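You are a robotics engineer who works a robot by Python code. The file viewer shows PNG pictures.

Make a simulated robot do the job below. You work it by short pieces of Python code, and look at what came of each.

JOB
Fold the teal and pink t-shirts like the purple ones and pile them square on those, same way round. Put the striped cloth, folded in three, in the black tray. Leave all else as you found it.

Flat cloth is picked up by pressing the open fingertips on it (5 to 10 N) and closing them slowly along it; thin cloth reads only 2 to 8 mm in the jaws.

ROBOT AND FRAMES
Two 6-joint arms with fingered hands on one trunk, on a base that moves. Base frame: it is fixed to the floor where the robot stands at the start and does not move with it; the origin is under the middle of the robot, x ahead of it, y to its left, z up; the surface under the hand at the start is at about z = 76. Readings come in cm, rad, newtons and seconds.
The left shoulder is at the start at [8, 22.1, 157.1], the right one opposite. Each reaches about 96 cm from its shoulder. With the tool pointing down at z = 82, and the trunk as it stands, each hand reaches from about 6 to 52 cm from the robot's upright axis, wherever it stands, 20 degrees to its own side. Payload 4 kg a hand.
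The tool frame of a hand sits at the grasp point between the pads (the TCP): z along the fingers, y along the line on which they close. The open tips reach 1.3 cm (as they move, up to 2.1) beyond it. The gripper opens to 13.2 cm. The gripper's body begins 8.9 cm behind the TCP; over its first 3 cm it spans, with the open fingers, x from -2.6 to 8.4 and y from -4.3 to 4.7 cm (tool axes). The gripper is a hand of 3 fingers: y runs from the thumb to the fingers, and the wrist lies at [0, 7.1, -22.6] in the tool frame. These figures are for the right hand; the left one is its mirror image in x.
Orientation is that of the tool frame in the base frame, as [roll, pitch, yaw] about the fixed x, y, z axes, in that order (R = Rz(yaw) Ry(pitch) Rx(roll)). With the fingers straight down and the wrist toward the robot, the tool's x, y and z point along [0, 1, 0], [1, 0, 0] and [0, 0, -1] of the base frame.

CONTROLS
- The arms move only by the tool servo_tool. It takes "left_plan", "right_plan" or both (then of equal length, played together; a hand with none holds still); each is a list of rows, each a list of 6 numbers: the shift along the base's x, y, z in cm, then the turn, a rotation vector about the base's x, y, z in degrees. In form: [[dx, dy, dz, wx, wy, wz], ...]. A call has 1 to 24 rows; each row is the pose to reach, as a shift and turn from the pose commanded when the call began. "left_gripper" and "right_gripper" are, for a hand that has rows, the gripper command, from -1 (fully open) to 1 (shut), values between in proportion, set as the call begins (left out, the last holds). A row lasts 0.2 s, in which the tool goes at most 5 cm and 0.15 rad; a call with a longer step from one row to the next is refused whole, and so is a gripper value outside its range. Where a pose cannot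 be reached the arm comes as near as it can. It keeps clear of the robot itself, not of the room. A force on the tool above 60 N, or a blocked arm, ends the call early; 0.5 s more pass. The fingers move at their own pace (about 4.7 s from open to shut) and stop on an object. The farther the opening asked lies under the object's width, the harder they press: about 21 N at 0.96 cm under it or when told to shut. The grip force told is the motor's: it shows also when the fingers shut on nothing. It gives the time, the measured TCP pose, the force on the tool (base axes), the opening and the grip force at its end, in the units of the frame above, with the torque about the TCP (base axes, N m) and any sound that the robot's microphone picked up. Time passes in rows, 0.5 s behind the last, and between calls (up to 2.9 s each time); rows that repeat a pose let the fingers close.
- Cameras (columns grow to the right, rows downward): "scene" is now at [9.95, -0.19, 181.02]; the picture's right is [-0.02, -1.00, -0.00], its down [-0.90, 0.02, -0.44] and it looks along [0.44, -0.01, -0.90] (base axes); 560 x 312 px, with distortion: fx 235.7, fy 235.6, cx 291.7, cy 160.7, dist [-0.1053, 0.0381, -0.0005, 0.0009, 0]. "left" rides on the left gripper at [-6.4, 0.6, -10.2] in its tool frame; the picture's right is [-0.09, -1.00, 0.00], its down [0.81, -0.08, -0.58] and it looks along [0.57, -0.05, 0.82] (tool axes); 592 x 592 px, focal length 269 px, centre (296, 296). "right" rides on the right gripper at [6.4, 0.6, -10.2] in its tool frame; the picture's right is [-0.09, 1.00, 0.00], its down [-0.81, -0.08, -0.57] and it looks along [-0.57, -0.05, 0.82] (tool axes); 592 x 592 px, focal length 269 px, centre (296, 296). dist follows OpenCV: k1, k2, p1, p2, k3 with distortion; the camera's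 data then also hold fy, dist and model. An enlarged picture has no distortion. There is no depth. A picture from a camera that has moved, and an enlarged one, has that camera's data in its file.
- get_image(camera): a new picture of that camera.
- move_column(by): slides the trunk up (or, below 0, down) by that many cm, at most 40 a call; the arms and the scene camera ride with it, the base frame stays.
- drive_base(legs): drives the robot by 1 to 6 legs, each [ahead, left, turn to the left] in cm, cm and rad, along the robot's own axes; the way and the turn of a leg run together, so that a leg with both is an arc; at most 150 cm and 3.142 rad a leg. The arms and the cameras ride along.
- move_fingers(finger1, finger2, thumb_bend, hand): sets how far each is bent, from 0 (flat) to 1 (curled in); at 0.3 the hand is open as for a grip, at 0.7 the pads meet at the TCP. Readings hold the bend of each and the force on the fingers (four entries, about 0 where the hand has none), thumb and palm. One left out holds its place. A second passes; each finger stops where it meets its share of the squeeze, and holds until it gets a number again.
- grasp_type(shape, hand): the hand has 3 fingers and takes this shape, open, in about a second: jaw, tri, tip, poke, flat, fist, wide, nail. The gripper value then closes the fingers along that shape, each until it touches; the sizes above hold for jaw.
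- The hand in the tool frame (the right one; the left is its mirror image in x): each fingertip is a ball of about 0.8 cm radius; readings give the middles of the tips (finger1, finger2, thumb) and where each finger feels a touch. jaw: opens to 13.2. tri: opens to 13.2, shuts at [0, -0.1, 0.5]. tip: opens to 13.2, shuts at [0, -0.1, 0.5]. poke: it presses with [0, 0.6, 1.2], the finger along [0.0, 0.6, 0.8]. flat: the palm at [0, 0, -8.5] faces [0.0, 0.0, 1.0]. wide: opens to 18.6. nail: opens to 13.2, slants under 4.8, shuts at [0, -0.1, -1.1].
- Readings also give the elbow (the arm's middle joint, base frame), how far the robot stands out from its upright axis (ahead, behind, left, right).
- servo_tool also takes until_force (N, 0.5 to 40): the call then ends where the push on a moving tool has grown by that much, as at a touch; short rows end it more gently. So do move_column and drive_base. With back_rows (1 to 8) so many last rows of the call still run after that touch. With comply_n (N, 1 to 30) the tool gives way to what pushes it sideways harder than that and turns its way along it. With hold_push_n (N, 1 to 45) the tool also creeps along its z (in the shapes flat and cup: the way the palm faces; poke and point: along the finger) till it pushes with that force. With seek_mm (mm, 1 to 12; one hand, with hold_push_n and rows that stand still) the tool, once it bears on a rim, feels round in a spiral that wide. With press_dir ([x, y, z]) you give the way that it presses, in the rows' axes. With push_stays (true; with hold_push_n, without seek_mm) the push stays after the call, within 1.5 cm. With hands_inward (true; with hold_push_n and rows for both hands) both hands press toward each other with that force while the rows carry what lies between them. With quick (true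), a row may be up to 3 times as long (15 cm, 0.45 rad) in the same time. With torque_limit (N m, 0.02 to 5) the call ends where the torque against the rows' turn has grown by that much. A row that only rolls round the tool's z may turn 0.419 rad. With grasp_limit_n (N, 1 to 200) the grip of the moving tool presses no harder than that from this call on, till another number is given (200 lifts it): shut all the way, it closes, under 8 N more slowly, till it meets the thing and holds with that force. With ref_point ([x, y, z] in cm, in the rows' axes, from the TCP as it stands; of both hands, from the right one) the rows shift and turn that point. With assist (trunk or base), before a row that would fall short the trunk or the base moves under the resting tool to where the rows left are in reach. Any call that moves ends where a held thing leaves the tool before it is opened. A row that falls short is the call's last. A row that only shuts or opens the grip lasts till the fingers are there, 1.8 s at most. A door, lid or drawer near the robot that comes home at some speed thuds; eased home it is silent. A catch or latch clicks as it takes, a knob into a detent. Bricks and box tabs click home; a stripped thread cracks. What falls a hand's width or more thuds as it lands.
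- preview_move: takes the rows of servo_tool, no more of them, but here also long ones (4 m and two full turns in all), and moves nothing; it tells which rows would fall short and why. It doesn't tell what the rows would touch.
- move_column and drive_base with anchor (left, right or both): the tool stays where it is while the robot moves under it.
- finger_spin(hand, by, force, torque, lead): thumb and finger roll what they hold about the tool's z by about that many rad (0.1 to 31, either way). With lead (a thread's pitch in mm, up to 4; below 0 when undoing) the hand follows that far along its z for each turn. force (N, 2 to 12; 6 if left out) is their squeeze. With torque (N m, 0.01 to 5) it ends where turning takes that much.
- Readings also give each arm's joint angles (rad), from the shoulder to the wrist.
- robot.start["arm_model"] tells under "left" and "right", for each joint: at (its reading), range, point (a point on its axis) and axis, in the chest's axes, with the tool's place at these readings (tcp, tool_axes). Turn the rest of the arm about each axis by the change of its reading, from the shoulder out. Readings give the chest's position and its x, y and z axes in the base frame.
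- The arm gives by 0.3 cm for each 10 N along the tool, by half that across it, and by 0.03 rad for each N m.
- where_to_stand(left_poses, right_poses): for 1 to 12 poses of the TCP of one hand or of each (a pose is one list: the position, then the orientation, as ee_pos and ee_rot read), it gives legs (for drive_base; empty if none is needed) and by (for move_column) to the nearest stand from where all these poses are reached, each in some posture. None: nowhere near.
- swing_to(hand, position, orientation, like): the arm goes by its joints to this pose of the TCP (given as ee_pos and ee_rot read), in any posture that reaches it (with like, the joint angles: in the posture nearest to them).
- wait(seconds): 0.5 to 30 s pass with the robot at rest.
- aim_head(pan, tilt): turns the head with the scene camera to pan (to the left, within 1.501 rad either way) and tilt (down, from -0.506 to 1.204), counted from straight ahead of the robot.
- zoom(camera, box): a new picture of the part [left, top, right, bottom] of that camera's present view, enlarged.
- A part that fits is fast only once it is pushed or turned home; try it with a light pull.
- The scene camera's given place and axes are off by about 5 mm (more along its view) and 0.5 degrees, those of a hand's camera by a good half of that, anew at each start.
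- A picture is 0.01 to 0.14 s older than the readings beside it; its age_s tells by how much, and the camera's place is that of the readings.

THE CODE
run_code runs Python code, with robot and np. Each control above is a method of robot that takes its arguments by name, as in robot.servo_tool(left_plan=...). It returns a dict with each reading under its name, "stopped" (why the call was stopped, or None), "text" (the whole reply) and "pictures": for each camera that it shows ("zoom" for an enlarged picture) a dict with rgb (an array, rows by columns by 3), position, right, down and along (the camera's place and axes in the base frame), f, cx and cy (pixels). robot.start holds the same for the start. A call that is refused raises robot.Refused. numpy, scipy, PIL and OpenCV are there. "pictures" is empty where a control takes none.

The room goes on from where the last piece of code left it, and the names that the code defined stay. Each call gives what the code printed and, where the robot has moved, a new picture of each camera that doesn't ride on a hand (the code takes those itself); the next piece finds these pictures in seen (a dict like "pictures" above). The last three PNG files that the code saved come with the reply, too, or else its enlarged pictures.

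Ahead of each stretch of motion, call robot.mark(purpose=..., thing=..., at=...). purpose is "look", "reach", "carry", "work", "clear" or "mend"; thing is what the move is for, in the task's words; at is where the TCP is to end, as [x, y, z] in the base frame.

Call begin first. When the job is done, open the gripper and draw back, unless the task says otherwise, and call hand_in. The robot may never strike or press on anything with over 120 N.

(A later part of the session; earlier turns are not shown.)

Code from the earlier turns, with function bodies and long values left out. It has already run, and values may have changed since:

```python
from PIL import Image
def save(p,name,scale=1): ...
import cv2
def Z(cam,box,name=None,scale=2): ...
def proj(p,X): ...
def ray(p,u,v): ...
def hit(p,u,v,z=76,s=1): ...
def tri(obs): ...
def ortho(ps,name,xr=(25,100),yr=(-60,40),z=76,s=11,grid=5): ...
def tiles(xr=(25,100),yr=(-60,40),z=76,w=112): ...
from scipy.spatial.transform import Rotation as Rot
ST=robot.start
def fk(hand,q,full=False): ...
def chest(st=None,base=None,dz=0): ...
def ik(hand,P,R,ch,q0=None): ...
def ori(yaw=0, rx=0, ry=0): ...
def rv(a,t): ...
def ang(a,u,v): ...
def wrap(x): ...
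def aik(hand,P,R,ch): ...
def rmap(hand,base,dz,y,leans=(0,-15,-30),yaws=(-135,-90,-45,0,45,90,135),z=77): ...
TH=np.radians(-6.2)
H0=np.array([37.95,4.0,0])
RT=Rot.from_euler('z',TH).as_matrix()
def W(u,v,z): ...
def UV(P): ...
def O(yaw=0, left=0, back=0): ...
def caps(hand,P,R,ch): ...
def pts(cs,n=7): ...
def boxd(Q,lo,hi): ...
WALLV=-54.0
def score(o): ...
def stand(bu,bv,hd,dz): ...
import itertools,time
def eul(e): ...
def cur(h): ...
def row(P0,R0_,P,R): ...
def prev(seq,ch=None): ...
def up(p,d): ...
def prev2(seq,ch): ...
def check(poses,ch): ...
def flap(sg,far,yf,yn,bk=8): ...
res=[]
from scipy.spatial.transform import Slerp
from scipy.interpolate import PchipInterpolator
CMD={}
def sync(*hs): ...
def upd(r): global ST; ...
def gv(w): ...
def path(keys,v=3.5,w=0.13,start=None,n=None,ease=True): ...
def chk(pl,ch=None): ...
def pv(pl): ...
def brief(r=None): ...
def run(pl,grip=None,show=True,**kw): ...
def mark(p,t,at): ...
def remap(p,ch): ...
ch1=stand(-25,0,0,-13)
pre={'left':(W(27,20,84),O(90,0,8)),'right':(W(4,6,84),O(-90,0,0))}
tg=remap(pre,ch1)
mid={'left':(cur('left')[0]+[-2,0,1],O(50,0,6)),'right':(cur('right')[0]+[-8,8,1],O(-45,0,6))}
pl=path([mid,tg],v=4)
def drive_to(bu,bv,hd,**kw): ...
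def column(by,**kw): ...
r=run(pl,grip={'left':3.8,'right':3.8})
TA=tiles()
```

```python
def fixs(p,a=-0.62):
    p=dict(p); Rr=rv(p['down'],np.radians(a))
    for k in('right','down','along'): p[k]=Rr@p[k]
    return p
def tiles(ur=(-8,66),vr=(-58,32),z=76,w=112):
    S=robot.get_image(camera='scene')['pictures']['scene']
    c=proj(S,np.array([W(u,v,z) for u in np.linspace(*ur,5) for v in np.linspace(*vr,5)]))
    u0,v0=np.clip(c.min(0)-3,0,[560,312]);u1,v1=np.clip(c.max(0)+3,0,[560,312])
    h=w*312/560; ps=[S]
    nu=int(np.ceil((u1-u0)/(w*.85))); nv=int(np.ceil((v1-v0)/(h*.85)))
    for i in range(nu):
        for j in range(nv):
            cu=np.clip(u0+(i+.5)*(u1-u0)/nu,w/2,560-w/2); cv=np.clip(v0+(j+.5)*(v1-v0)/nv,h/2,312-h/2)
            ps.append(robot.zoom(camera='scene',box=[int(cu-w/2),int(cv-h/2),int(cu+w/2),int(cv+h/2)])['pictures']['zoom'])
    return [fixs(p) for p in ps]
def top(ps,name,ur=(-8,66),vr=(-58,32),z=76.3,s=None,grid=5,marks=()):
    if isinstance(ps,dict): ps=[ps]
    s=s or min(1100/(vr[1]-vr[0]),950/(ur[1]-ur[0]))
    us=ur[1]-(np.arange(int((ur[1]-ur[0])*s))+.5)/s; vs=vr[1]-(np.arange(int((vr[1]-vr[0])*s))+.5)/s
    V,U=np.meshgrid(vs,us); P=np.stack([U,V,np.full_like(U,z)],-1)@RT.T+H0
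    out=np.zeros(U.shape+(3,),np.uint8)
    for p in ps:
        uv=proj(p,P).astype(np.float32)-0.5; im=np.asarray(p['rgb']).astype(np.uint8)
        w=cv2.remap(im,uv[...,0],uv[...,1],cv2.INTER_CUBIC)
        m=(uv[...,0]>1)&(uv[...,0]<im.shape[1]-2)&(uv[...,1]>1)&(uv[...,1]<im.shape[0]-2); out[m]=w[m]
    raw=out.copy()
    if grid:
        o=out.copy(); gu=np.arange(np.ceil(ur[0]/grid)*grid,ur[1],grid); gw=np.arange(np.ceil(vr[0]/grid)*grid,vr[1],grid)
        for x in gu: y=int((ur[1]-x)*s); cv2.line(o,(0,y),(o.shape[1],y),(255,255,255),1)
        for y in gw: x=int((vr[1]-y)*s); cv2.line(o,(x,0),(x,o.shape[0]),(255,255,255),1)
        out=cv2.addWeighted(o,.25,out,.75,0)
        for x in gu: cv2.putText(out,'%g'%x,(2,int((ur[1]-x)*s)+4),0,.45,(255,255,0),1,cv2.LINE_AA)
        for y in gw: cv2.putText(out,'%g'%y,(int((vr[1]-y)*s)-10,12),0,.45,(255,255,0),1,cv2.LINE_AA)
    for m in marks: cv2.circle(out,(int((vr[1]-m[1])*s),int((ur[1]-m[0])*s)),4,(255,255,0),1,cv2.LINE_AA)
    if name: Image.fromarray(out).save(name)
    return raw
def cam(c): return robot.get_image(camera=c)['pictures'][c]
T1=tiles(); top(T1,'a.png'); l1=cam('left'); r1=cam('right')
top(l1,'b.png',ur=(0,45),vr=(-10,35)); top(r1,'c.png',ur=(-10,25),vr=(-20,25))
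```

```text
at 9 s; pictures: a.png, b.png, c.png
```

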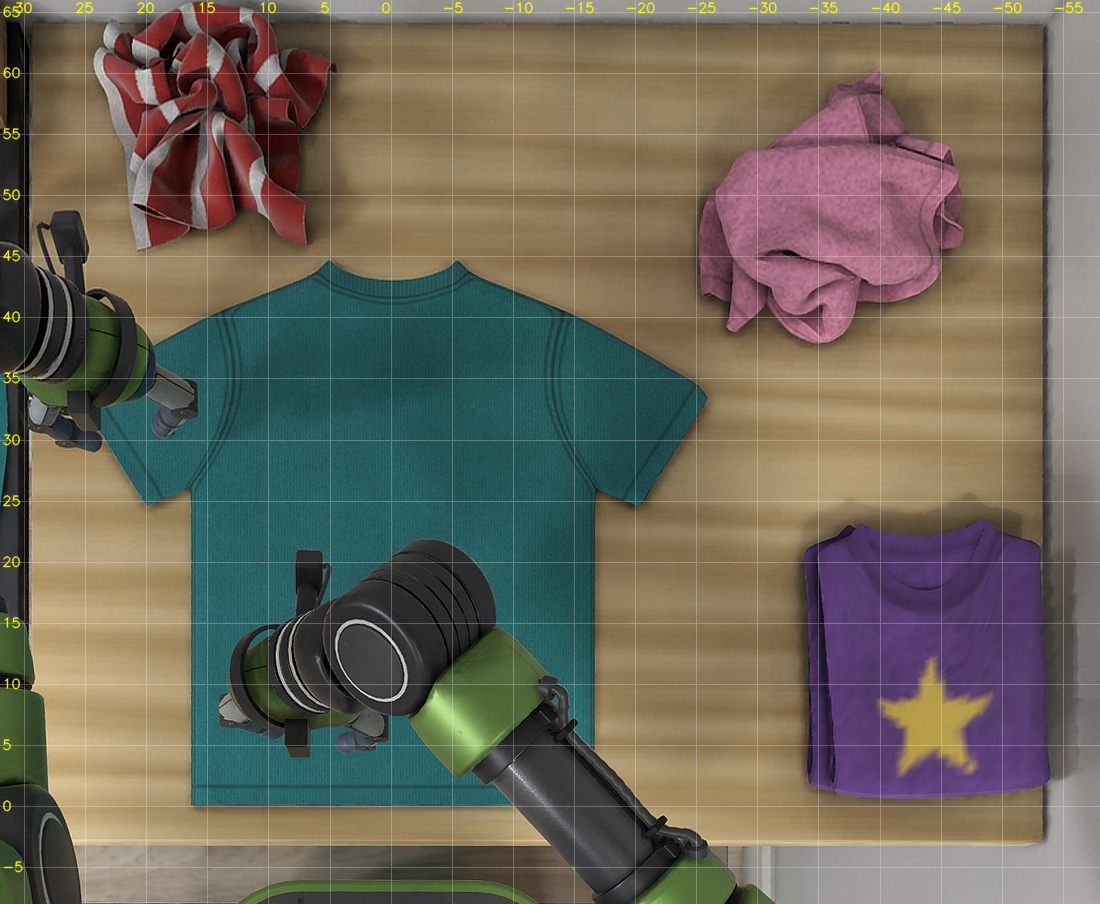

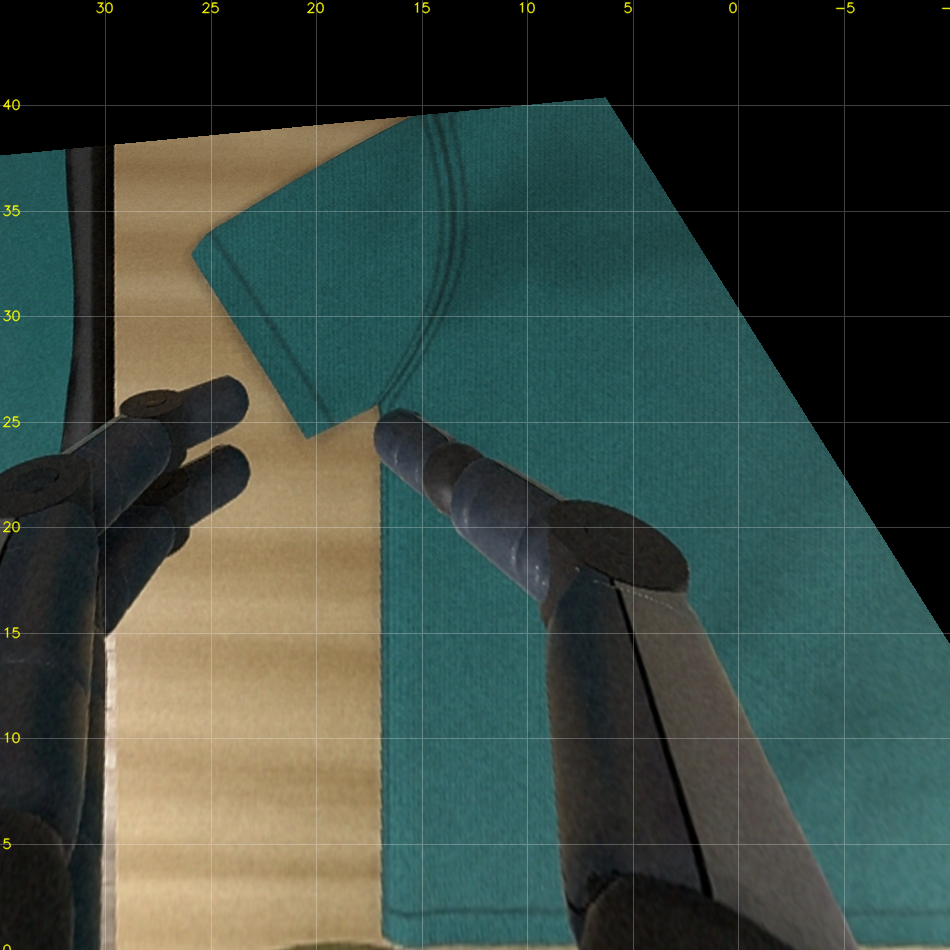

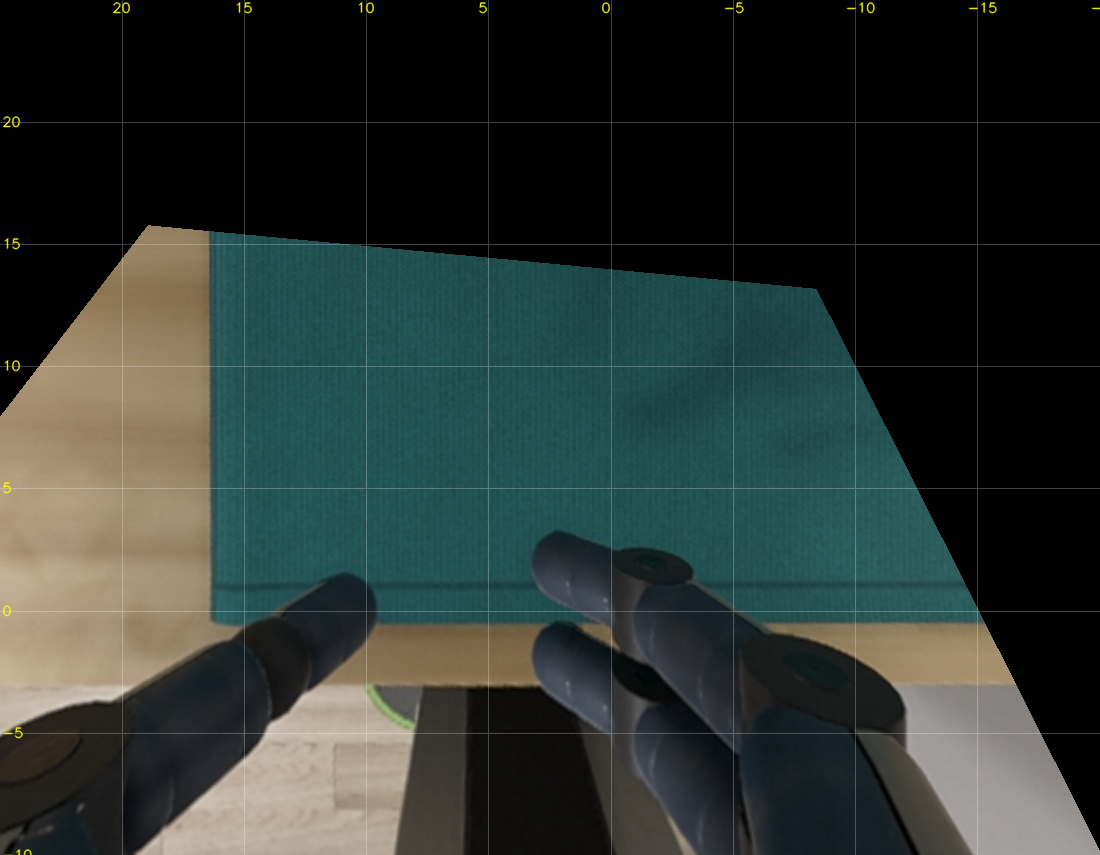

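```python
g={'left':(W(32.7,20.2,78.6),O(90)),'right':(W(2.2,13.0,78.6),O(-90))}
pl=path([up(g,2.0),g],v=3); print(chk(pl),pv(pl))
run(pl)
r=run([dict(CMD)]*6,hold_push_n=7); print(r['text'][:600]); print(ST['left_fingertips'],ST['right_fingertips'])
save(cam('left'),'a.png',1.3); save(cam('right'),'b.png',1.3)
```

```text
(5, {}) every row is in reach
t=10.9 stop=None
 l uvz=[32.64 20.2  78.54] F=[-0.2, 0.4, -0.3] w=3.78 ff=0.1 fing=[0.0, 0.0, 0.0, 0.1, 0.0, 0.1]
 r uvz=[ 2.15 13.04 78.51] F=[0.5, -0.2, 0.3] w=3.74 ff=0.0 fing=[0.1, 0.0, 0.0, 0.1, 0.0, 0.0]
resync left 1.04
resync right 0.99
t=12.8 stop=None
 l uvz=[32.69 20.2  77.56] F=[-2.3, 0.1, 7.8] w=3.89 ff=0.0 fing=[0.0, 0.1, 0.0, 0.1, 0.1, 0.0]
 r uvz=[ 2.18 13.   77.61] F=[-1.5, -1.5, 8.6] w=3.82 ff=0.0 fing=[0.0, 0.0, 0.0, 0.0, 0.0, 0.0]
time: 12.8
left_ee_pos: [72.63, 20.55, 77.56]
left_ee_rot: [3.136, 0.002, 3.033]
left_force: [-2.3, 0.1, 7.8]
left_mean force: [-0.93, 0.21, 3.75]
left_ft_torque: [0.15, -0.02, 0.01]
left_gripper_width: 3.89
left_finger_force: 0.0
left_shape: jaw
left_bend: [0.59, 0.59, 0.58]
left_finger forces: [0.0, 0.1, 0.0, 0.1, 0.1, 0.0]
left_fingertips: [[-1.12, 2.74, 0.57], [1.21, 2.68, 0.51], [0.01, -2.86, 0.4]]
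left_joint angles: [0.096, 0.375, 0.0, 0.998, 0.691, -1.478, 1.37]
left_elbow: [40.5, 27.8, 110.6]
right_ee_pos: [41.52, 16.69, 77.61]
right_ee_rot: [-3.14, 0.0, -0.11]
right_force: [-1.5, -1.5
[[-1.12, 2.74, 0.57], [1.21, 2.68, 0.51], [0.01, -2.86, 0.4]] [[1.15, 2.67, 0.54], [-1.26, 2.67, 0.46], [-0.02, -2.74, 0.35]]
at 13 s; pictures: scene, a.png, b.png
```

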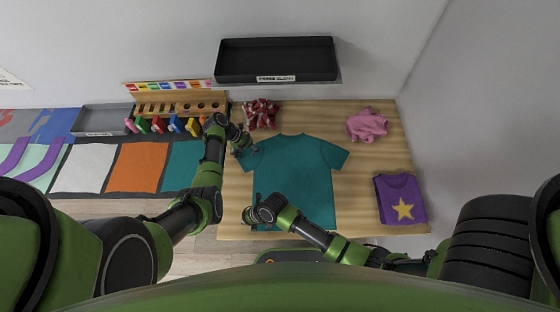

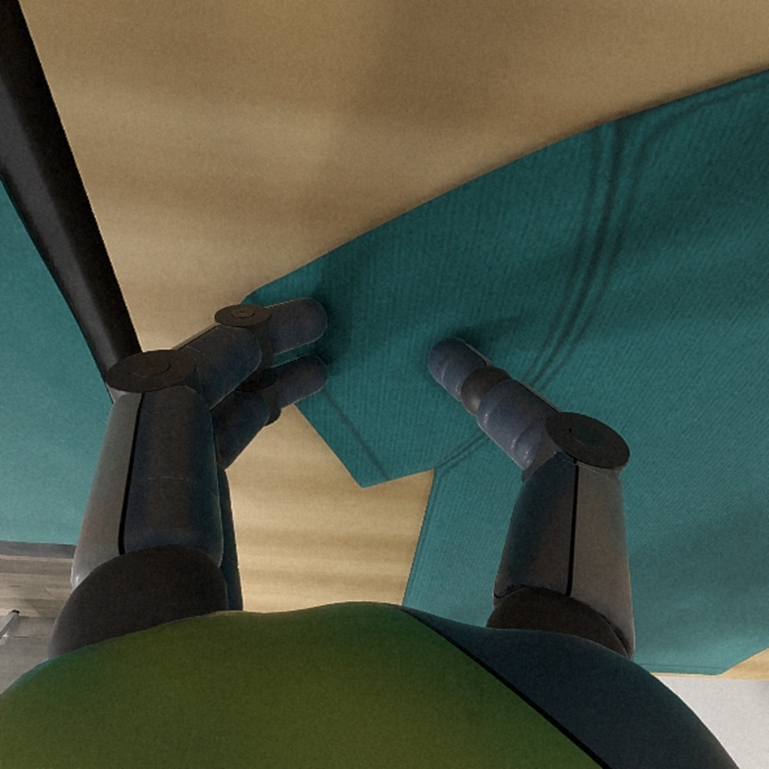

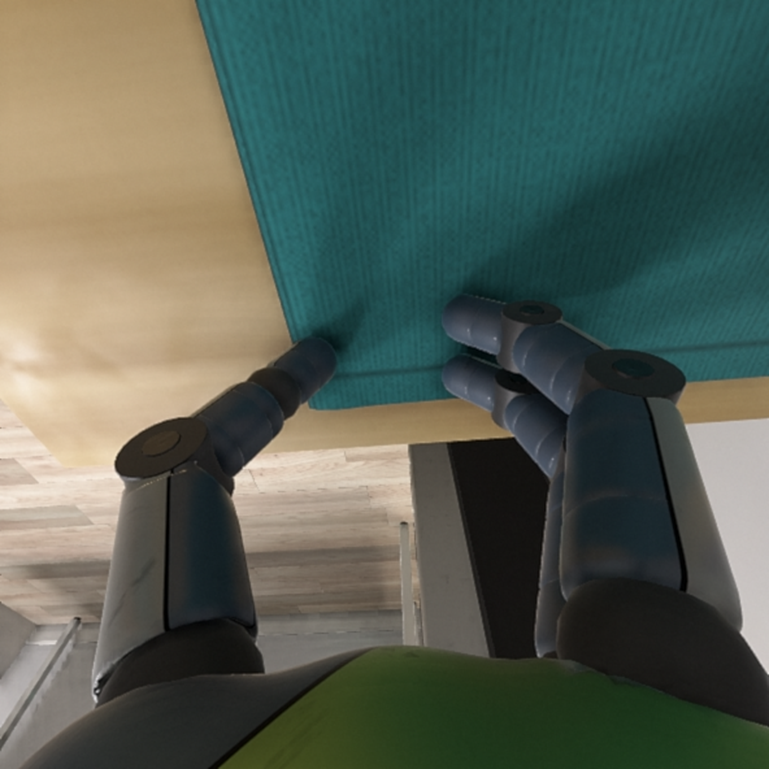

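```python
def shift(d,base=None):
    b=base or CMD
    return {h:(b[h][0]+RT@np.array(d[h],float),b[h][1]) for h in d}
def pinch(d,n=7,push=7,extra=2,**kw):
    pl=[shift({h:np.array(d[h])*min(1,(i+1)/n) for h in d}) for i in range(n+extra)]
    return run(pl,grip={h:0 for h in d},hold_push_n=push,**kw)
r=pinch({'left':(0,-1.7,0),'right':(0,-1.7,0)})
print(ST['left_fingertips'],ST['right_fingertips'])
save(cam('left'),'a.png',1.3); save(cam('right'),'b.png',1.3)
```

```text
resync left 0.14
resync right 0.1
t=15.3 stop=None
 l uvz=[32.81 18.45 77.62] F=[-0.3, 0.9, 7.0] w=0.00 ff=20.7 fing=[0.0, 0.1, 0.0, 0.0, 0.1, 0.0]
 r uvz=[ 2.23 11.34 77.69] F=[0.6, -0.7, 7.8] w=0.00 ff=21.3 fing=[0.1, 0.0, 0.1, 0.0, 0.0, 0.0]
[[-1.19, 0.69, 0.48], [1.22, 0.82, 0.59], [-0.03, -0.49, 0.45]] [[1.18, 0.64, 0.57], [-1.22, 0.71, 0.59], [-0.14, -1.01, 0.5]]
at 15 s; pictures: scene, a.png, b.png
```

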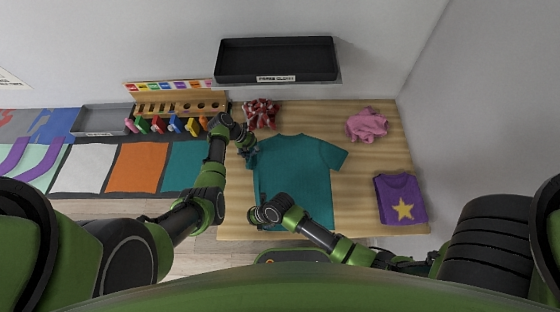

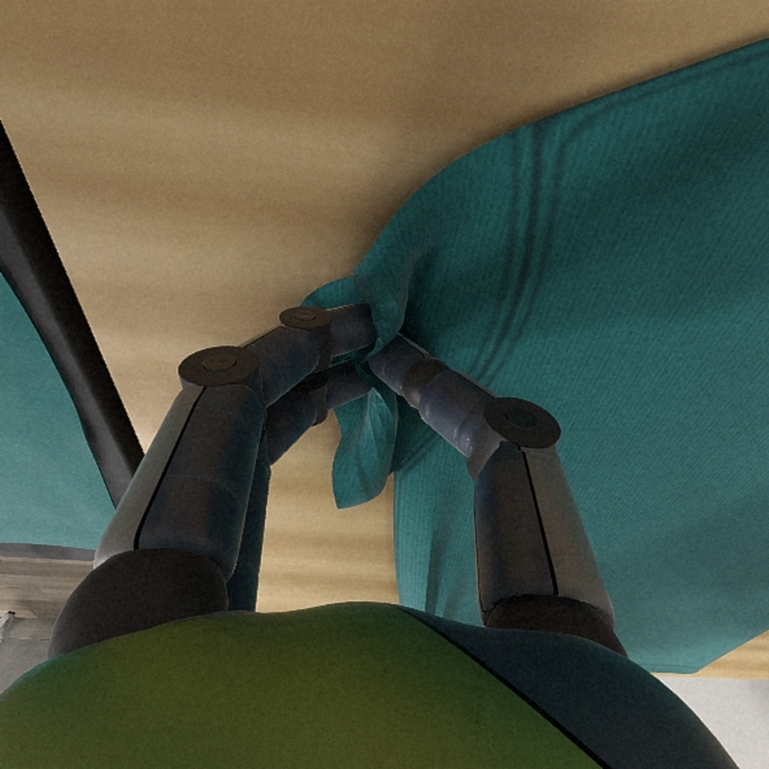

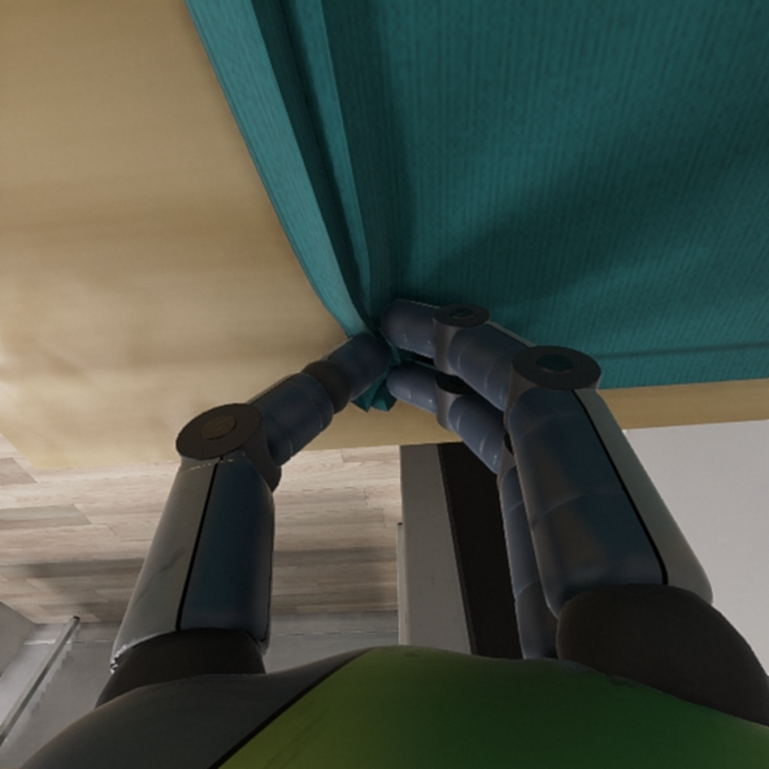

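```python
mark('work','teal t-shirt',W(32.8,0.7,78.8))
ks=[{'left':(W(32.8,a,z),O(90,-lf)),'right':(W(2.1,b,zn),O(-90,-ln))} for a,b,z,zn,lf,ln in [(16.5,10.6,81.2,79.3,3,3),(9.5,8.3,84,80.2,10,12),(3.5,5.8,81.8,79.5,16,21),(0.7,4.5,78.8,78.6,20,25)]]
pl=path(ks,v=2.2); print(chk(pl),pv(pl))
run(pl)
top(tiles((-5,48),(-28,30)),'c.png',(-5,48),(-28,30))
save(cam('left'),'a.png',1.3); save(cam('right'),'b.png',1.3)
```

```text
(12, {'lshelf': (4.5, 3)}) every row is in reach
t=19.0 stop=None
 l uvz=[32.63  0.7  78.54] F=[0.9, 1.1, -0.1] w=0.00 ff=20.6 fing=[0.0, 0.1, 0.1, 0.0, 0.0, 0.1]
 r uvz=[ 2.07  4.37 78.27] F=[1.3, 0.0, 0.4] w=0.00 ff=21.2 fing=[0.0, 0.1, 0.0, 0.0, 0.0, 0.0]
at 19 s; pictures: scene, c.png, a.png, b.png
```

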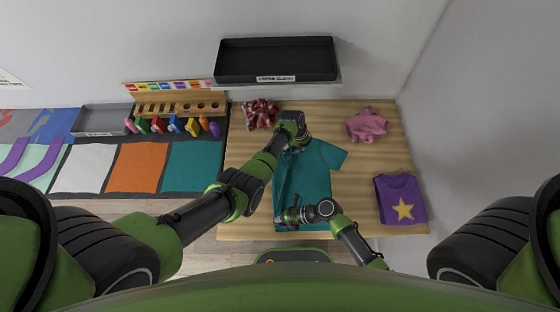

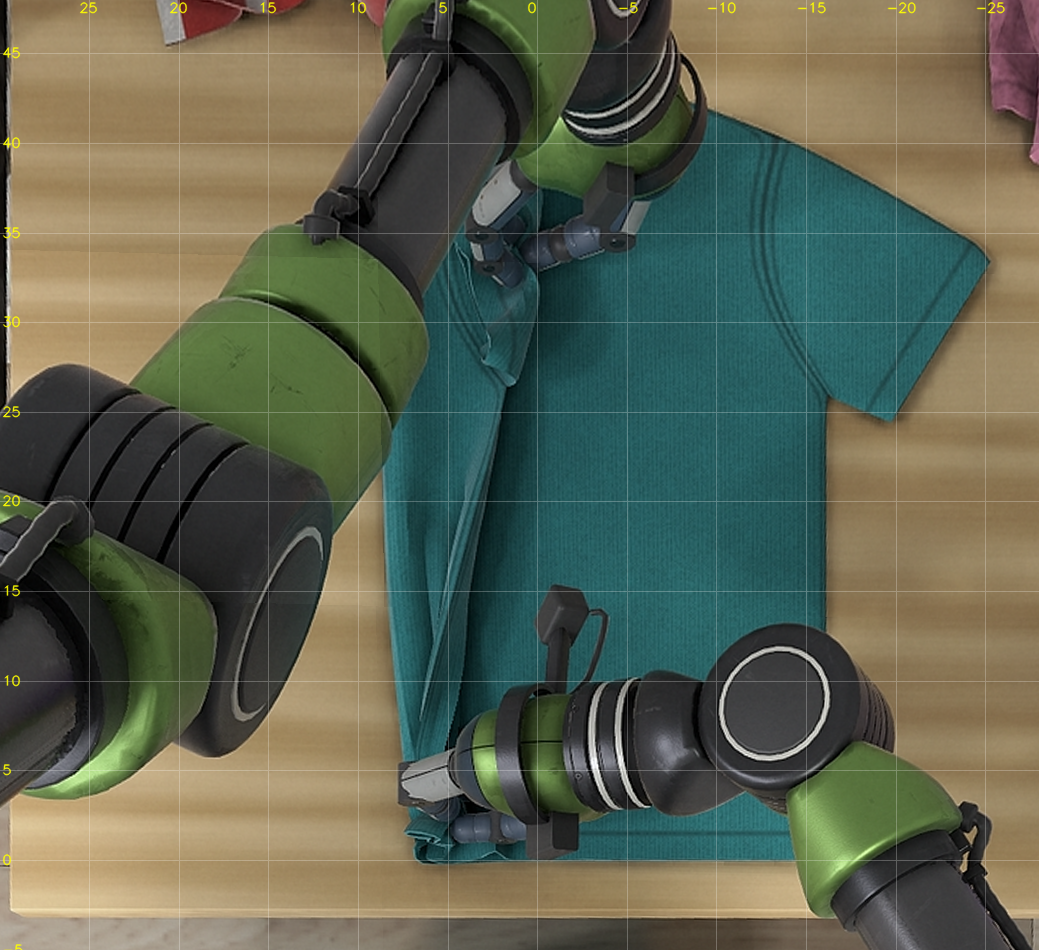

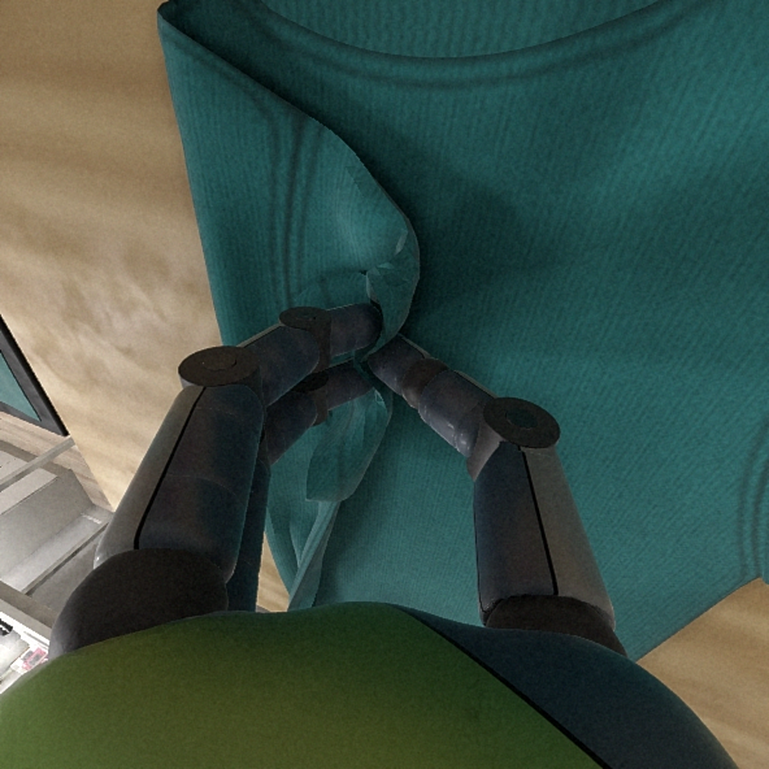

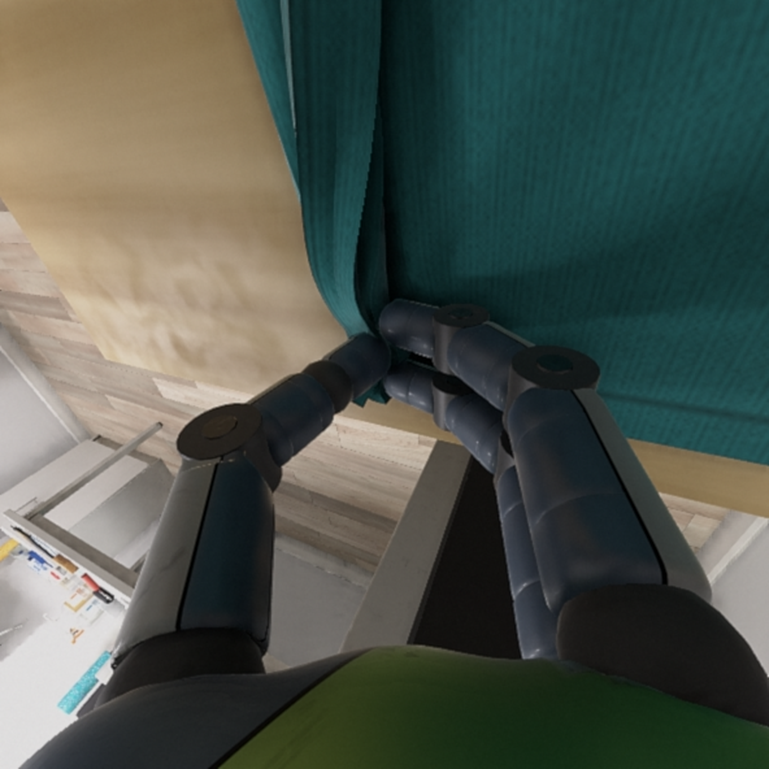

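```python
mark('clear','teal t-shirt',W(32.8,-4,84))
k={'left':(W(32.8,-1.6,79.0),O(90,-6)),'right':(W(2.1,2.4,78.9),O(-90,-6))}
pl=path([k],n=8,ease=False)
run(pl,grip={'left':3.8,'right':3.8})
save(cam('left'),'a.png',1.3); save(cam('right'),'b.png',1.3)
top(tiles((-5,48),(-28,30)),'c.png',(-5,48),(-28,30))
```

```text
t=21.2 stop=None
 l uvz=[32.73 -1.59 78.69] F=[0.3, 0.7, -0.8] w=3.78 ff=0.1 fing=[0.0, 0.0, 0.1, 0.1, 0.1, 0.0]
 r uvz=[ 2.13  2.38 78.54] F=[0.5, -0.2, -0.4] w=3.95 ff=0.0 fing=[0.0, 0.1, 0.1, 0.0, 0.0, 0.1]
at 21 s; pictures: scene, a.png, b.png, c.png
```

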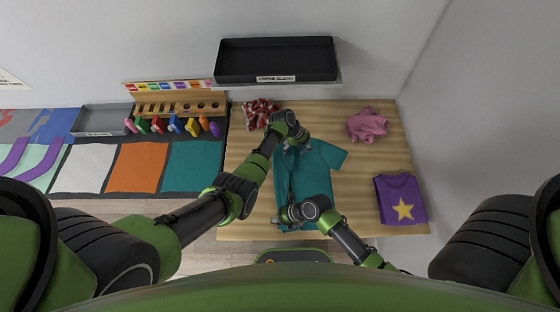

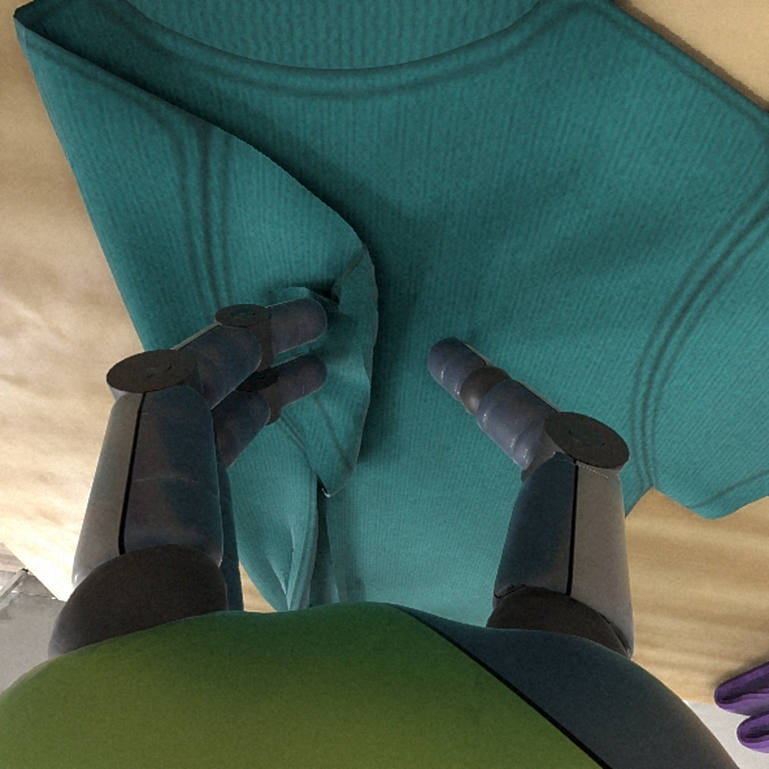

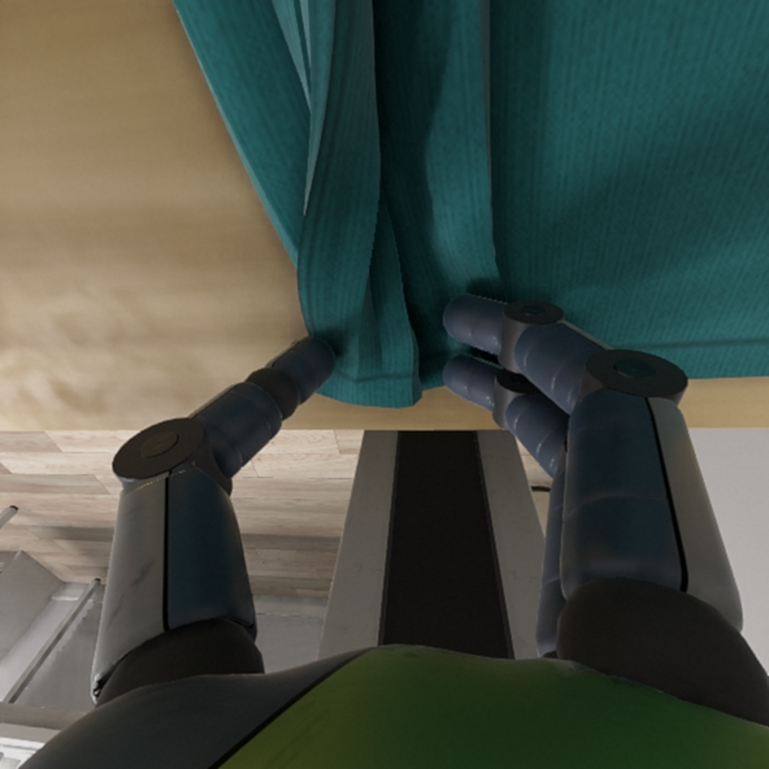

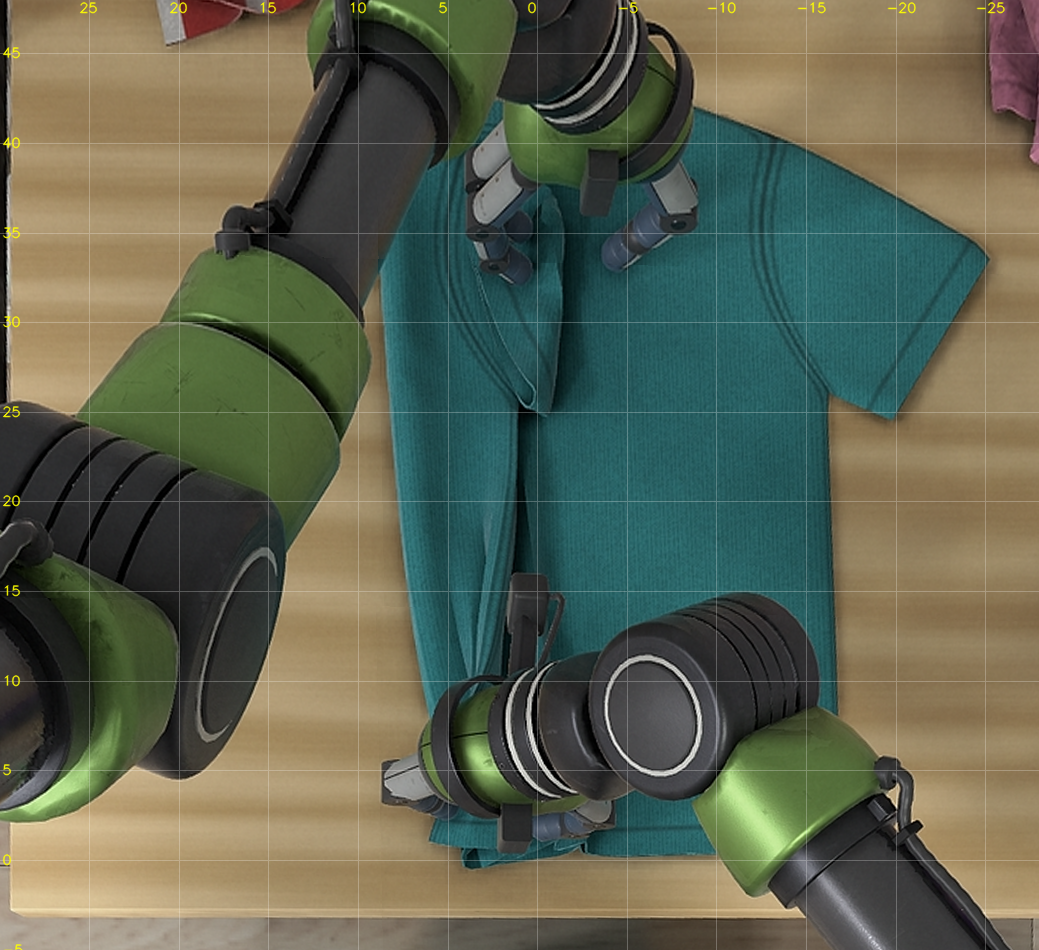

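```python
Z('right',[190,170,430,350],'a.png',1.7)
top(cam('right'),'b.png',(-5,16),(-10,14),z=77)
top(tiles((-4,20),(-12,16),w=94),'c.png',(-4,20),(-12,16),z=77)
```

```text
at 21 s; pictures: a.png, b.png, c.png
```

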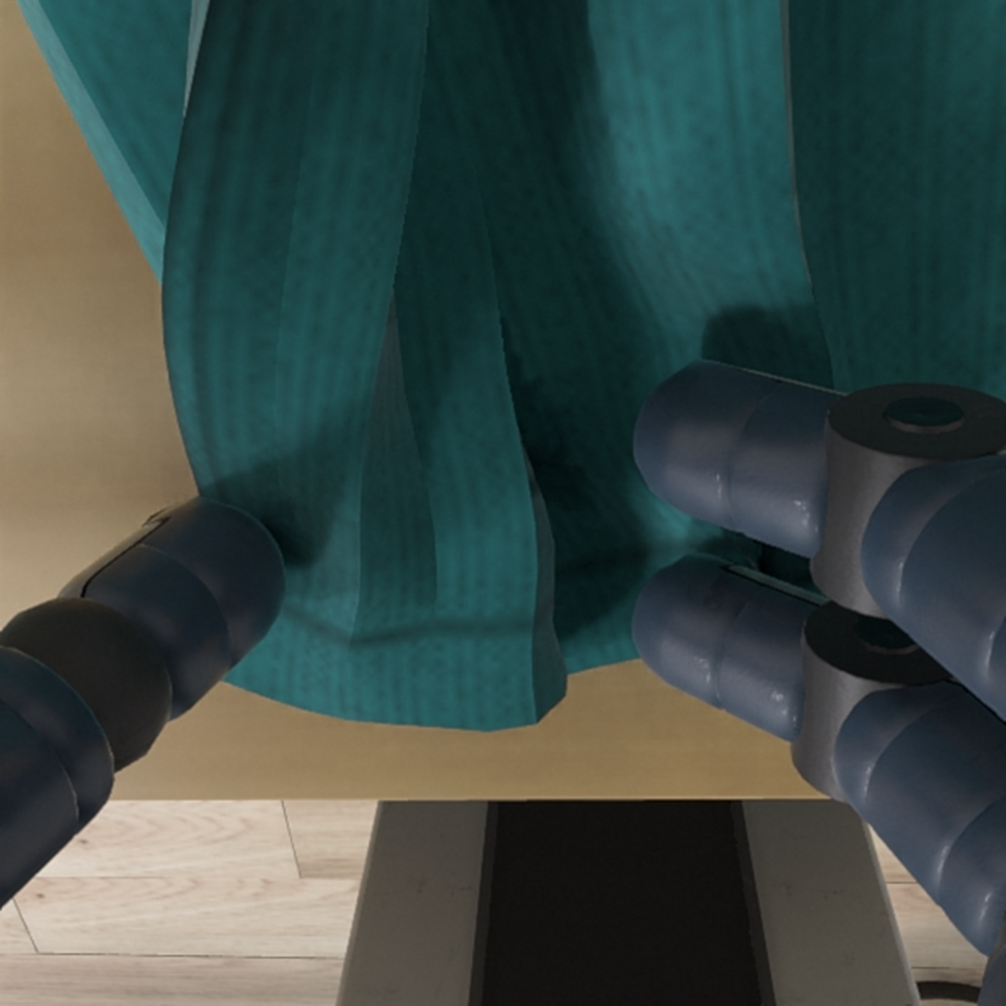

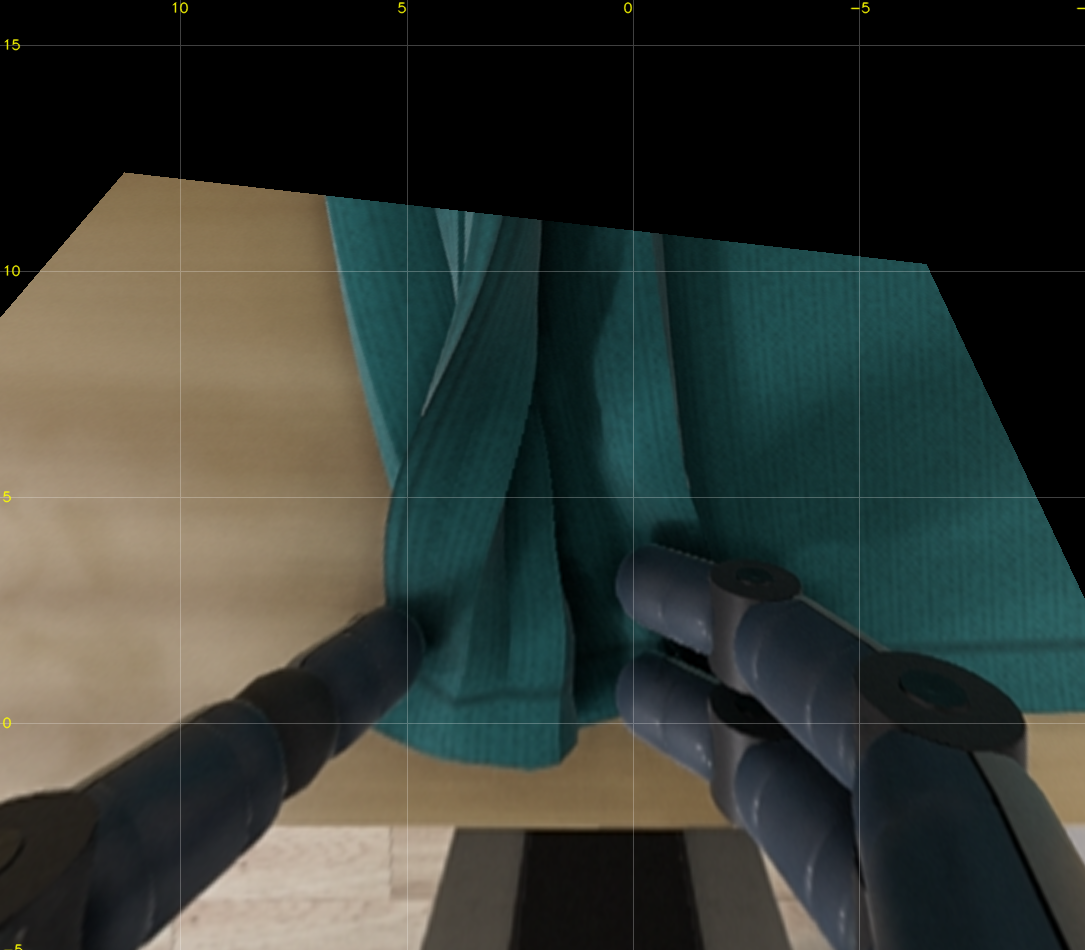

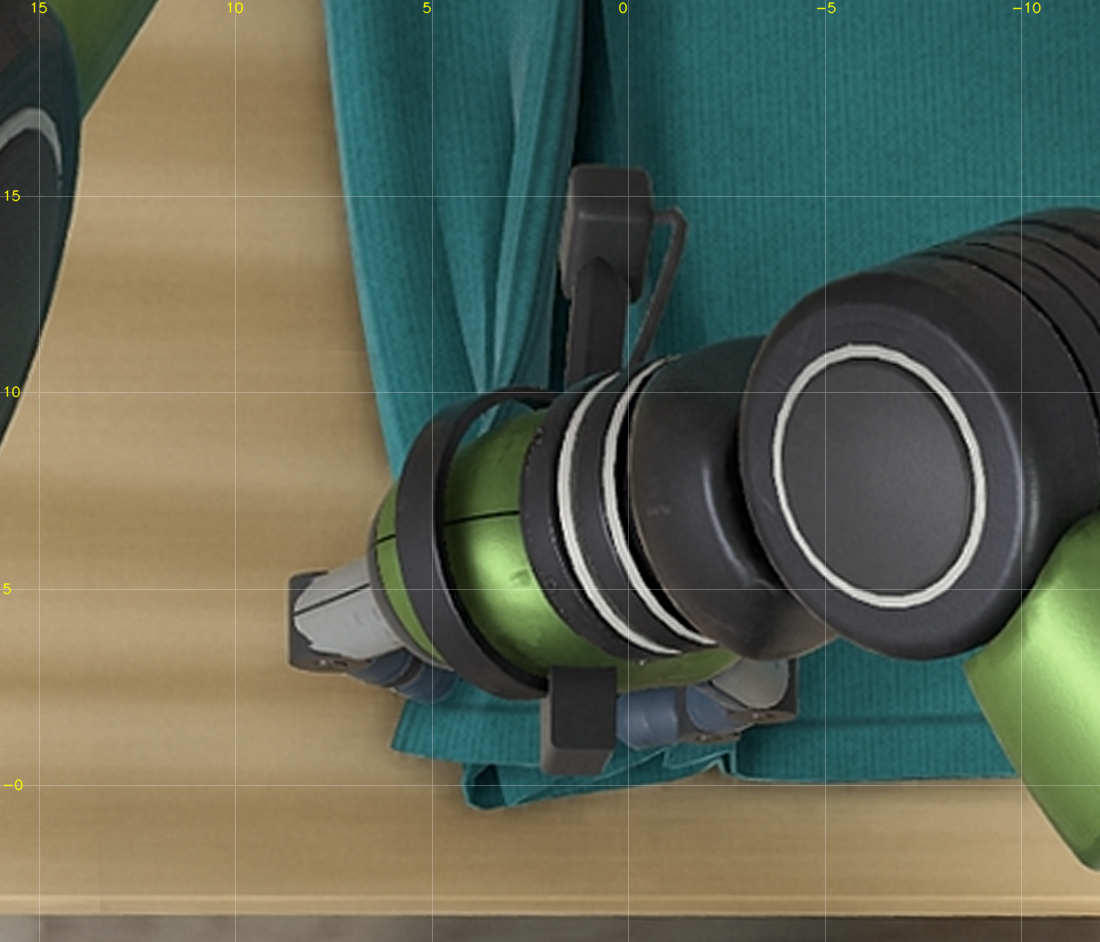

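```python
mark('mend','teal t-shirt',W(2.1,6.8,81.5))
pl=path([{'right':(W(2.1,2.9,78.45),O(-90,-6))},{'right':(W(2.1,6.6,78.45),O(-90,-6))}],v=0.8,ease=False)
run(pl,show=False)
pl=path([{'right':(W(2.1,6.8,81.5),O(-90,0)),'left':(W(32.8,-1.8,82.5),O(90,-6))}],v=1.2)
run(pl)
Z('right',[150,100,470,400],'a.png',1.7)
top(cam('right'),'b.png',(-5,16),(-6,18),z=77)
top(tiles((-5,48),(-28,30)),'c.png',(-5,48),(-28,30))
```

```text
t=24.4 stop=None
 l uvz=[32.67 -1.82 82.13] F=[-0.4, -0.2, -1.0] w=3.78 ff=0.0 fing=[0.0, 0.1, 0.1, 0.0, 0.1, 0.0]
 r uvz=[ 2.04  6.76 81.16] F=[0.5, -0.2, -0.6] w=3.95 ff=0.1 fing=[0.0, 0.1, 0.1, 0.0, 0.0, 0.0]
at 24 s; pictures: scene, a.png, b.png, c.png
```

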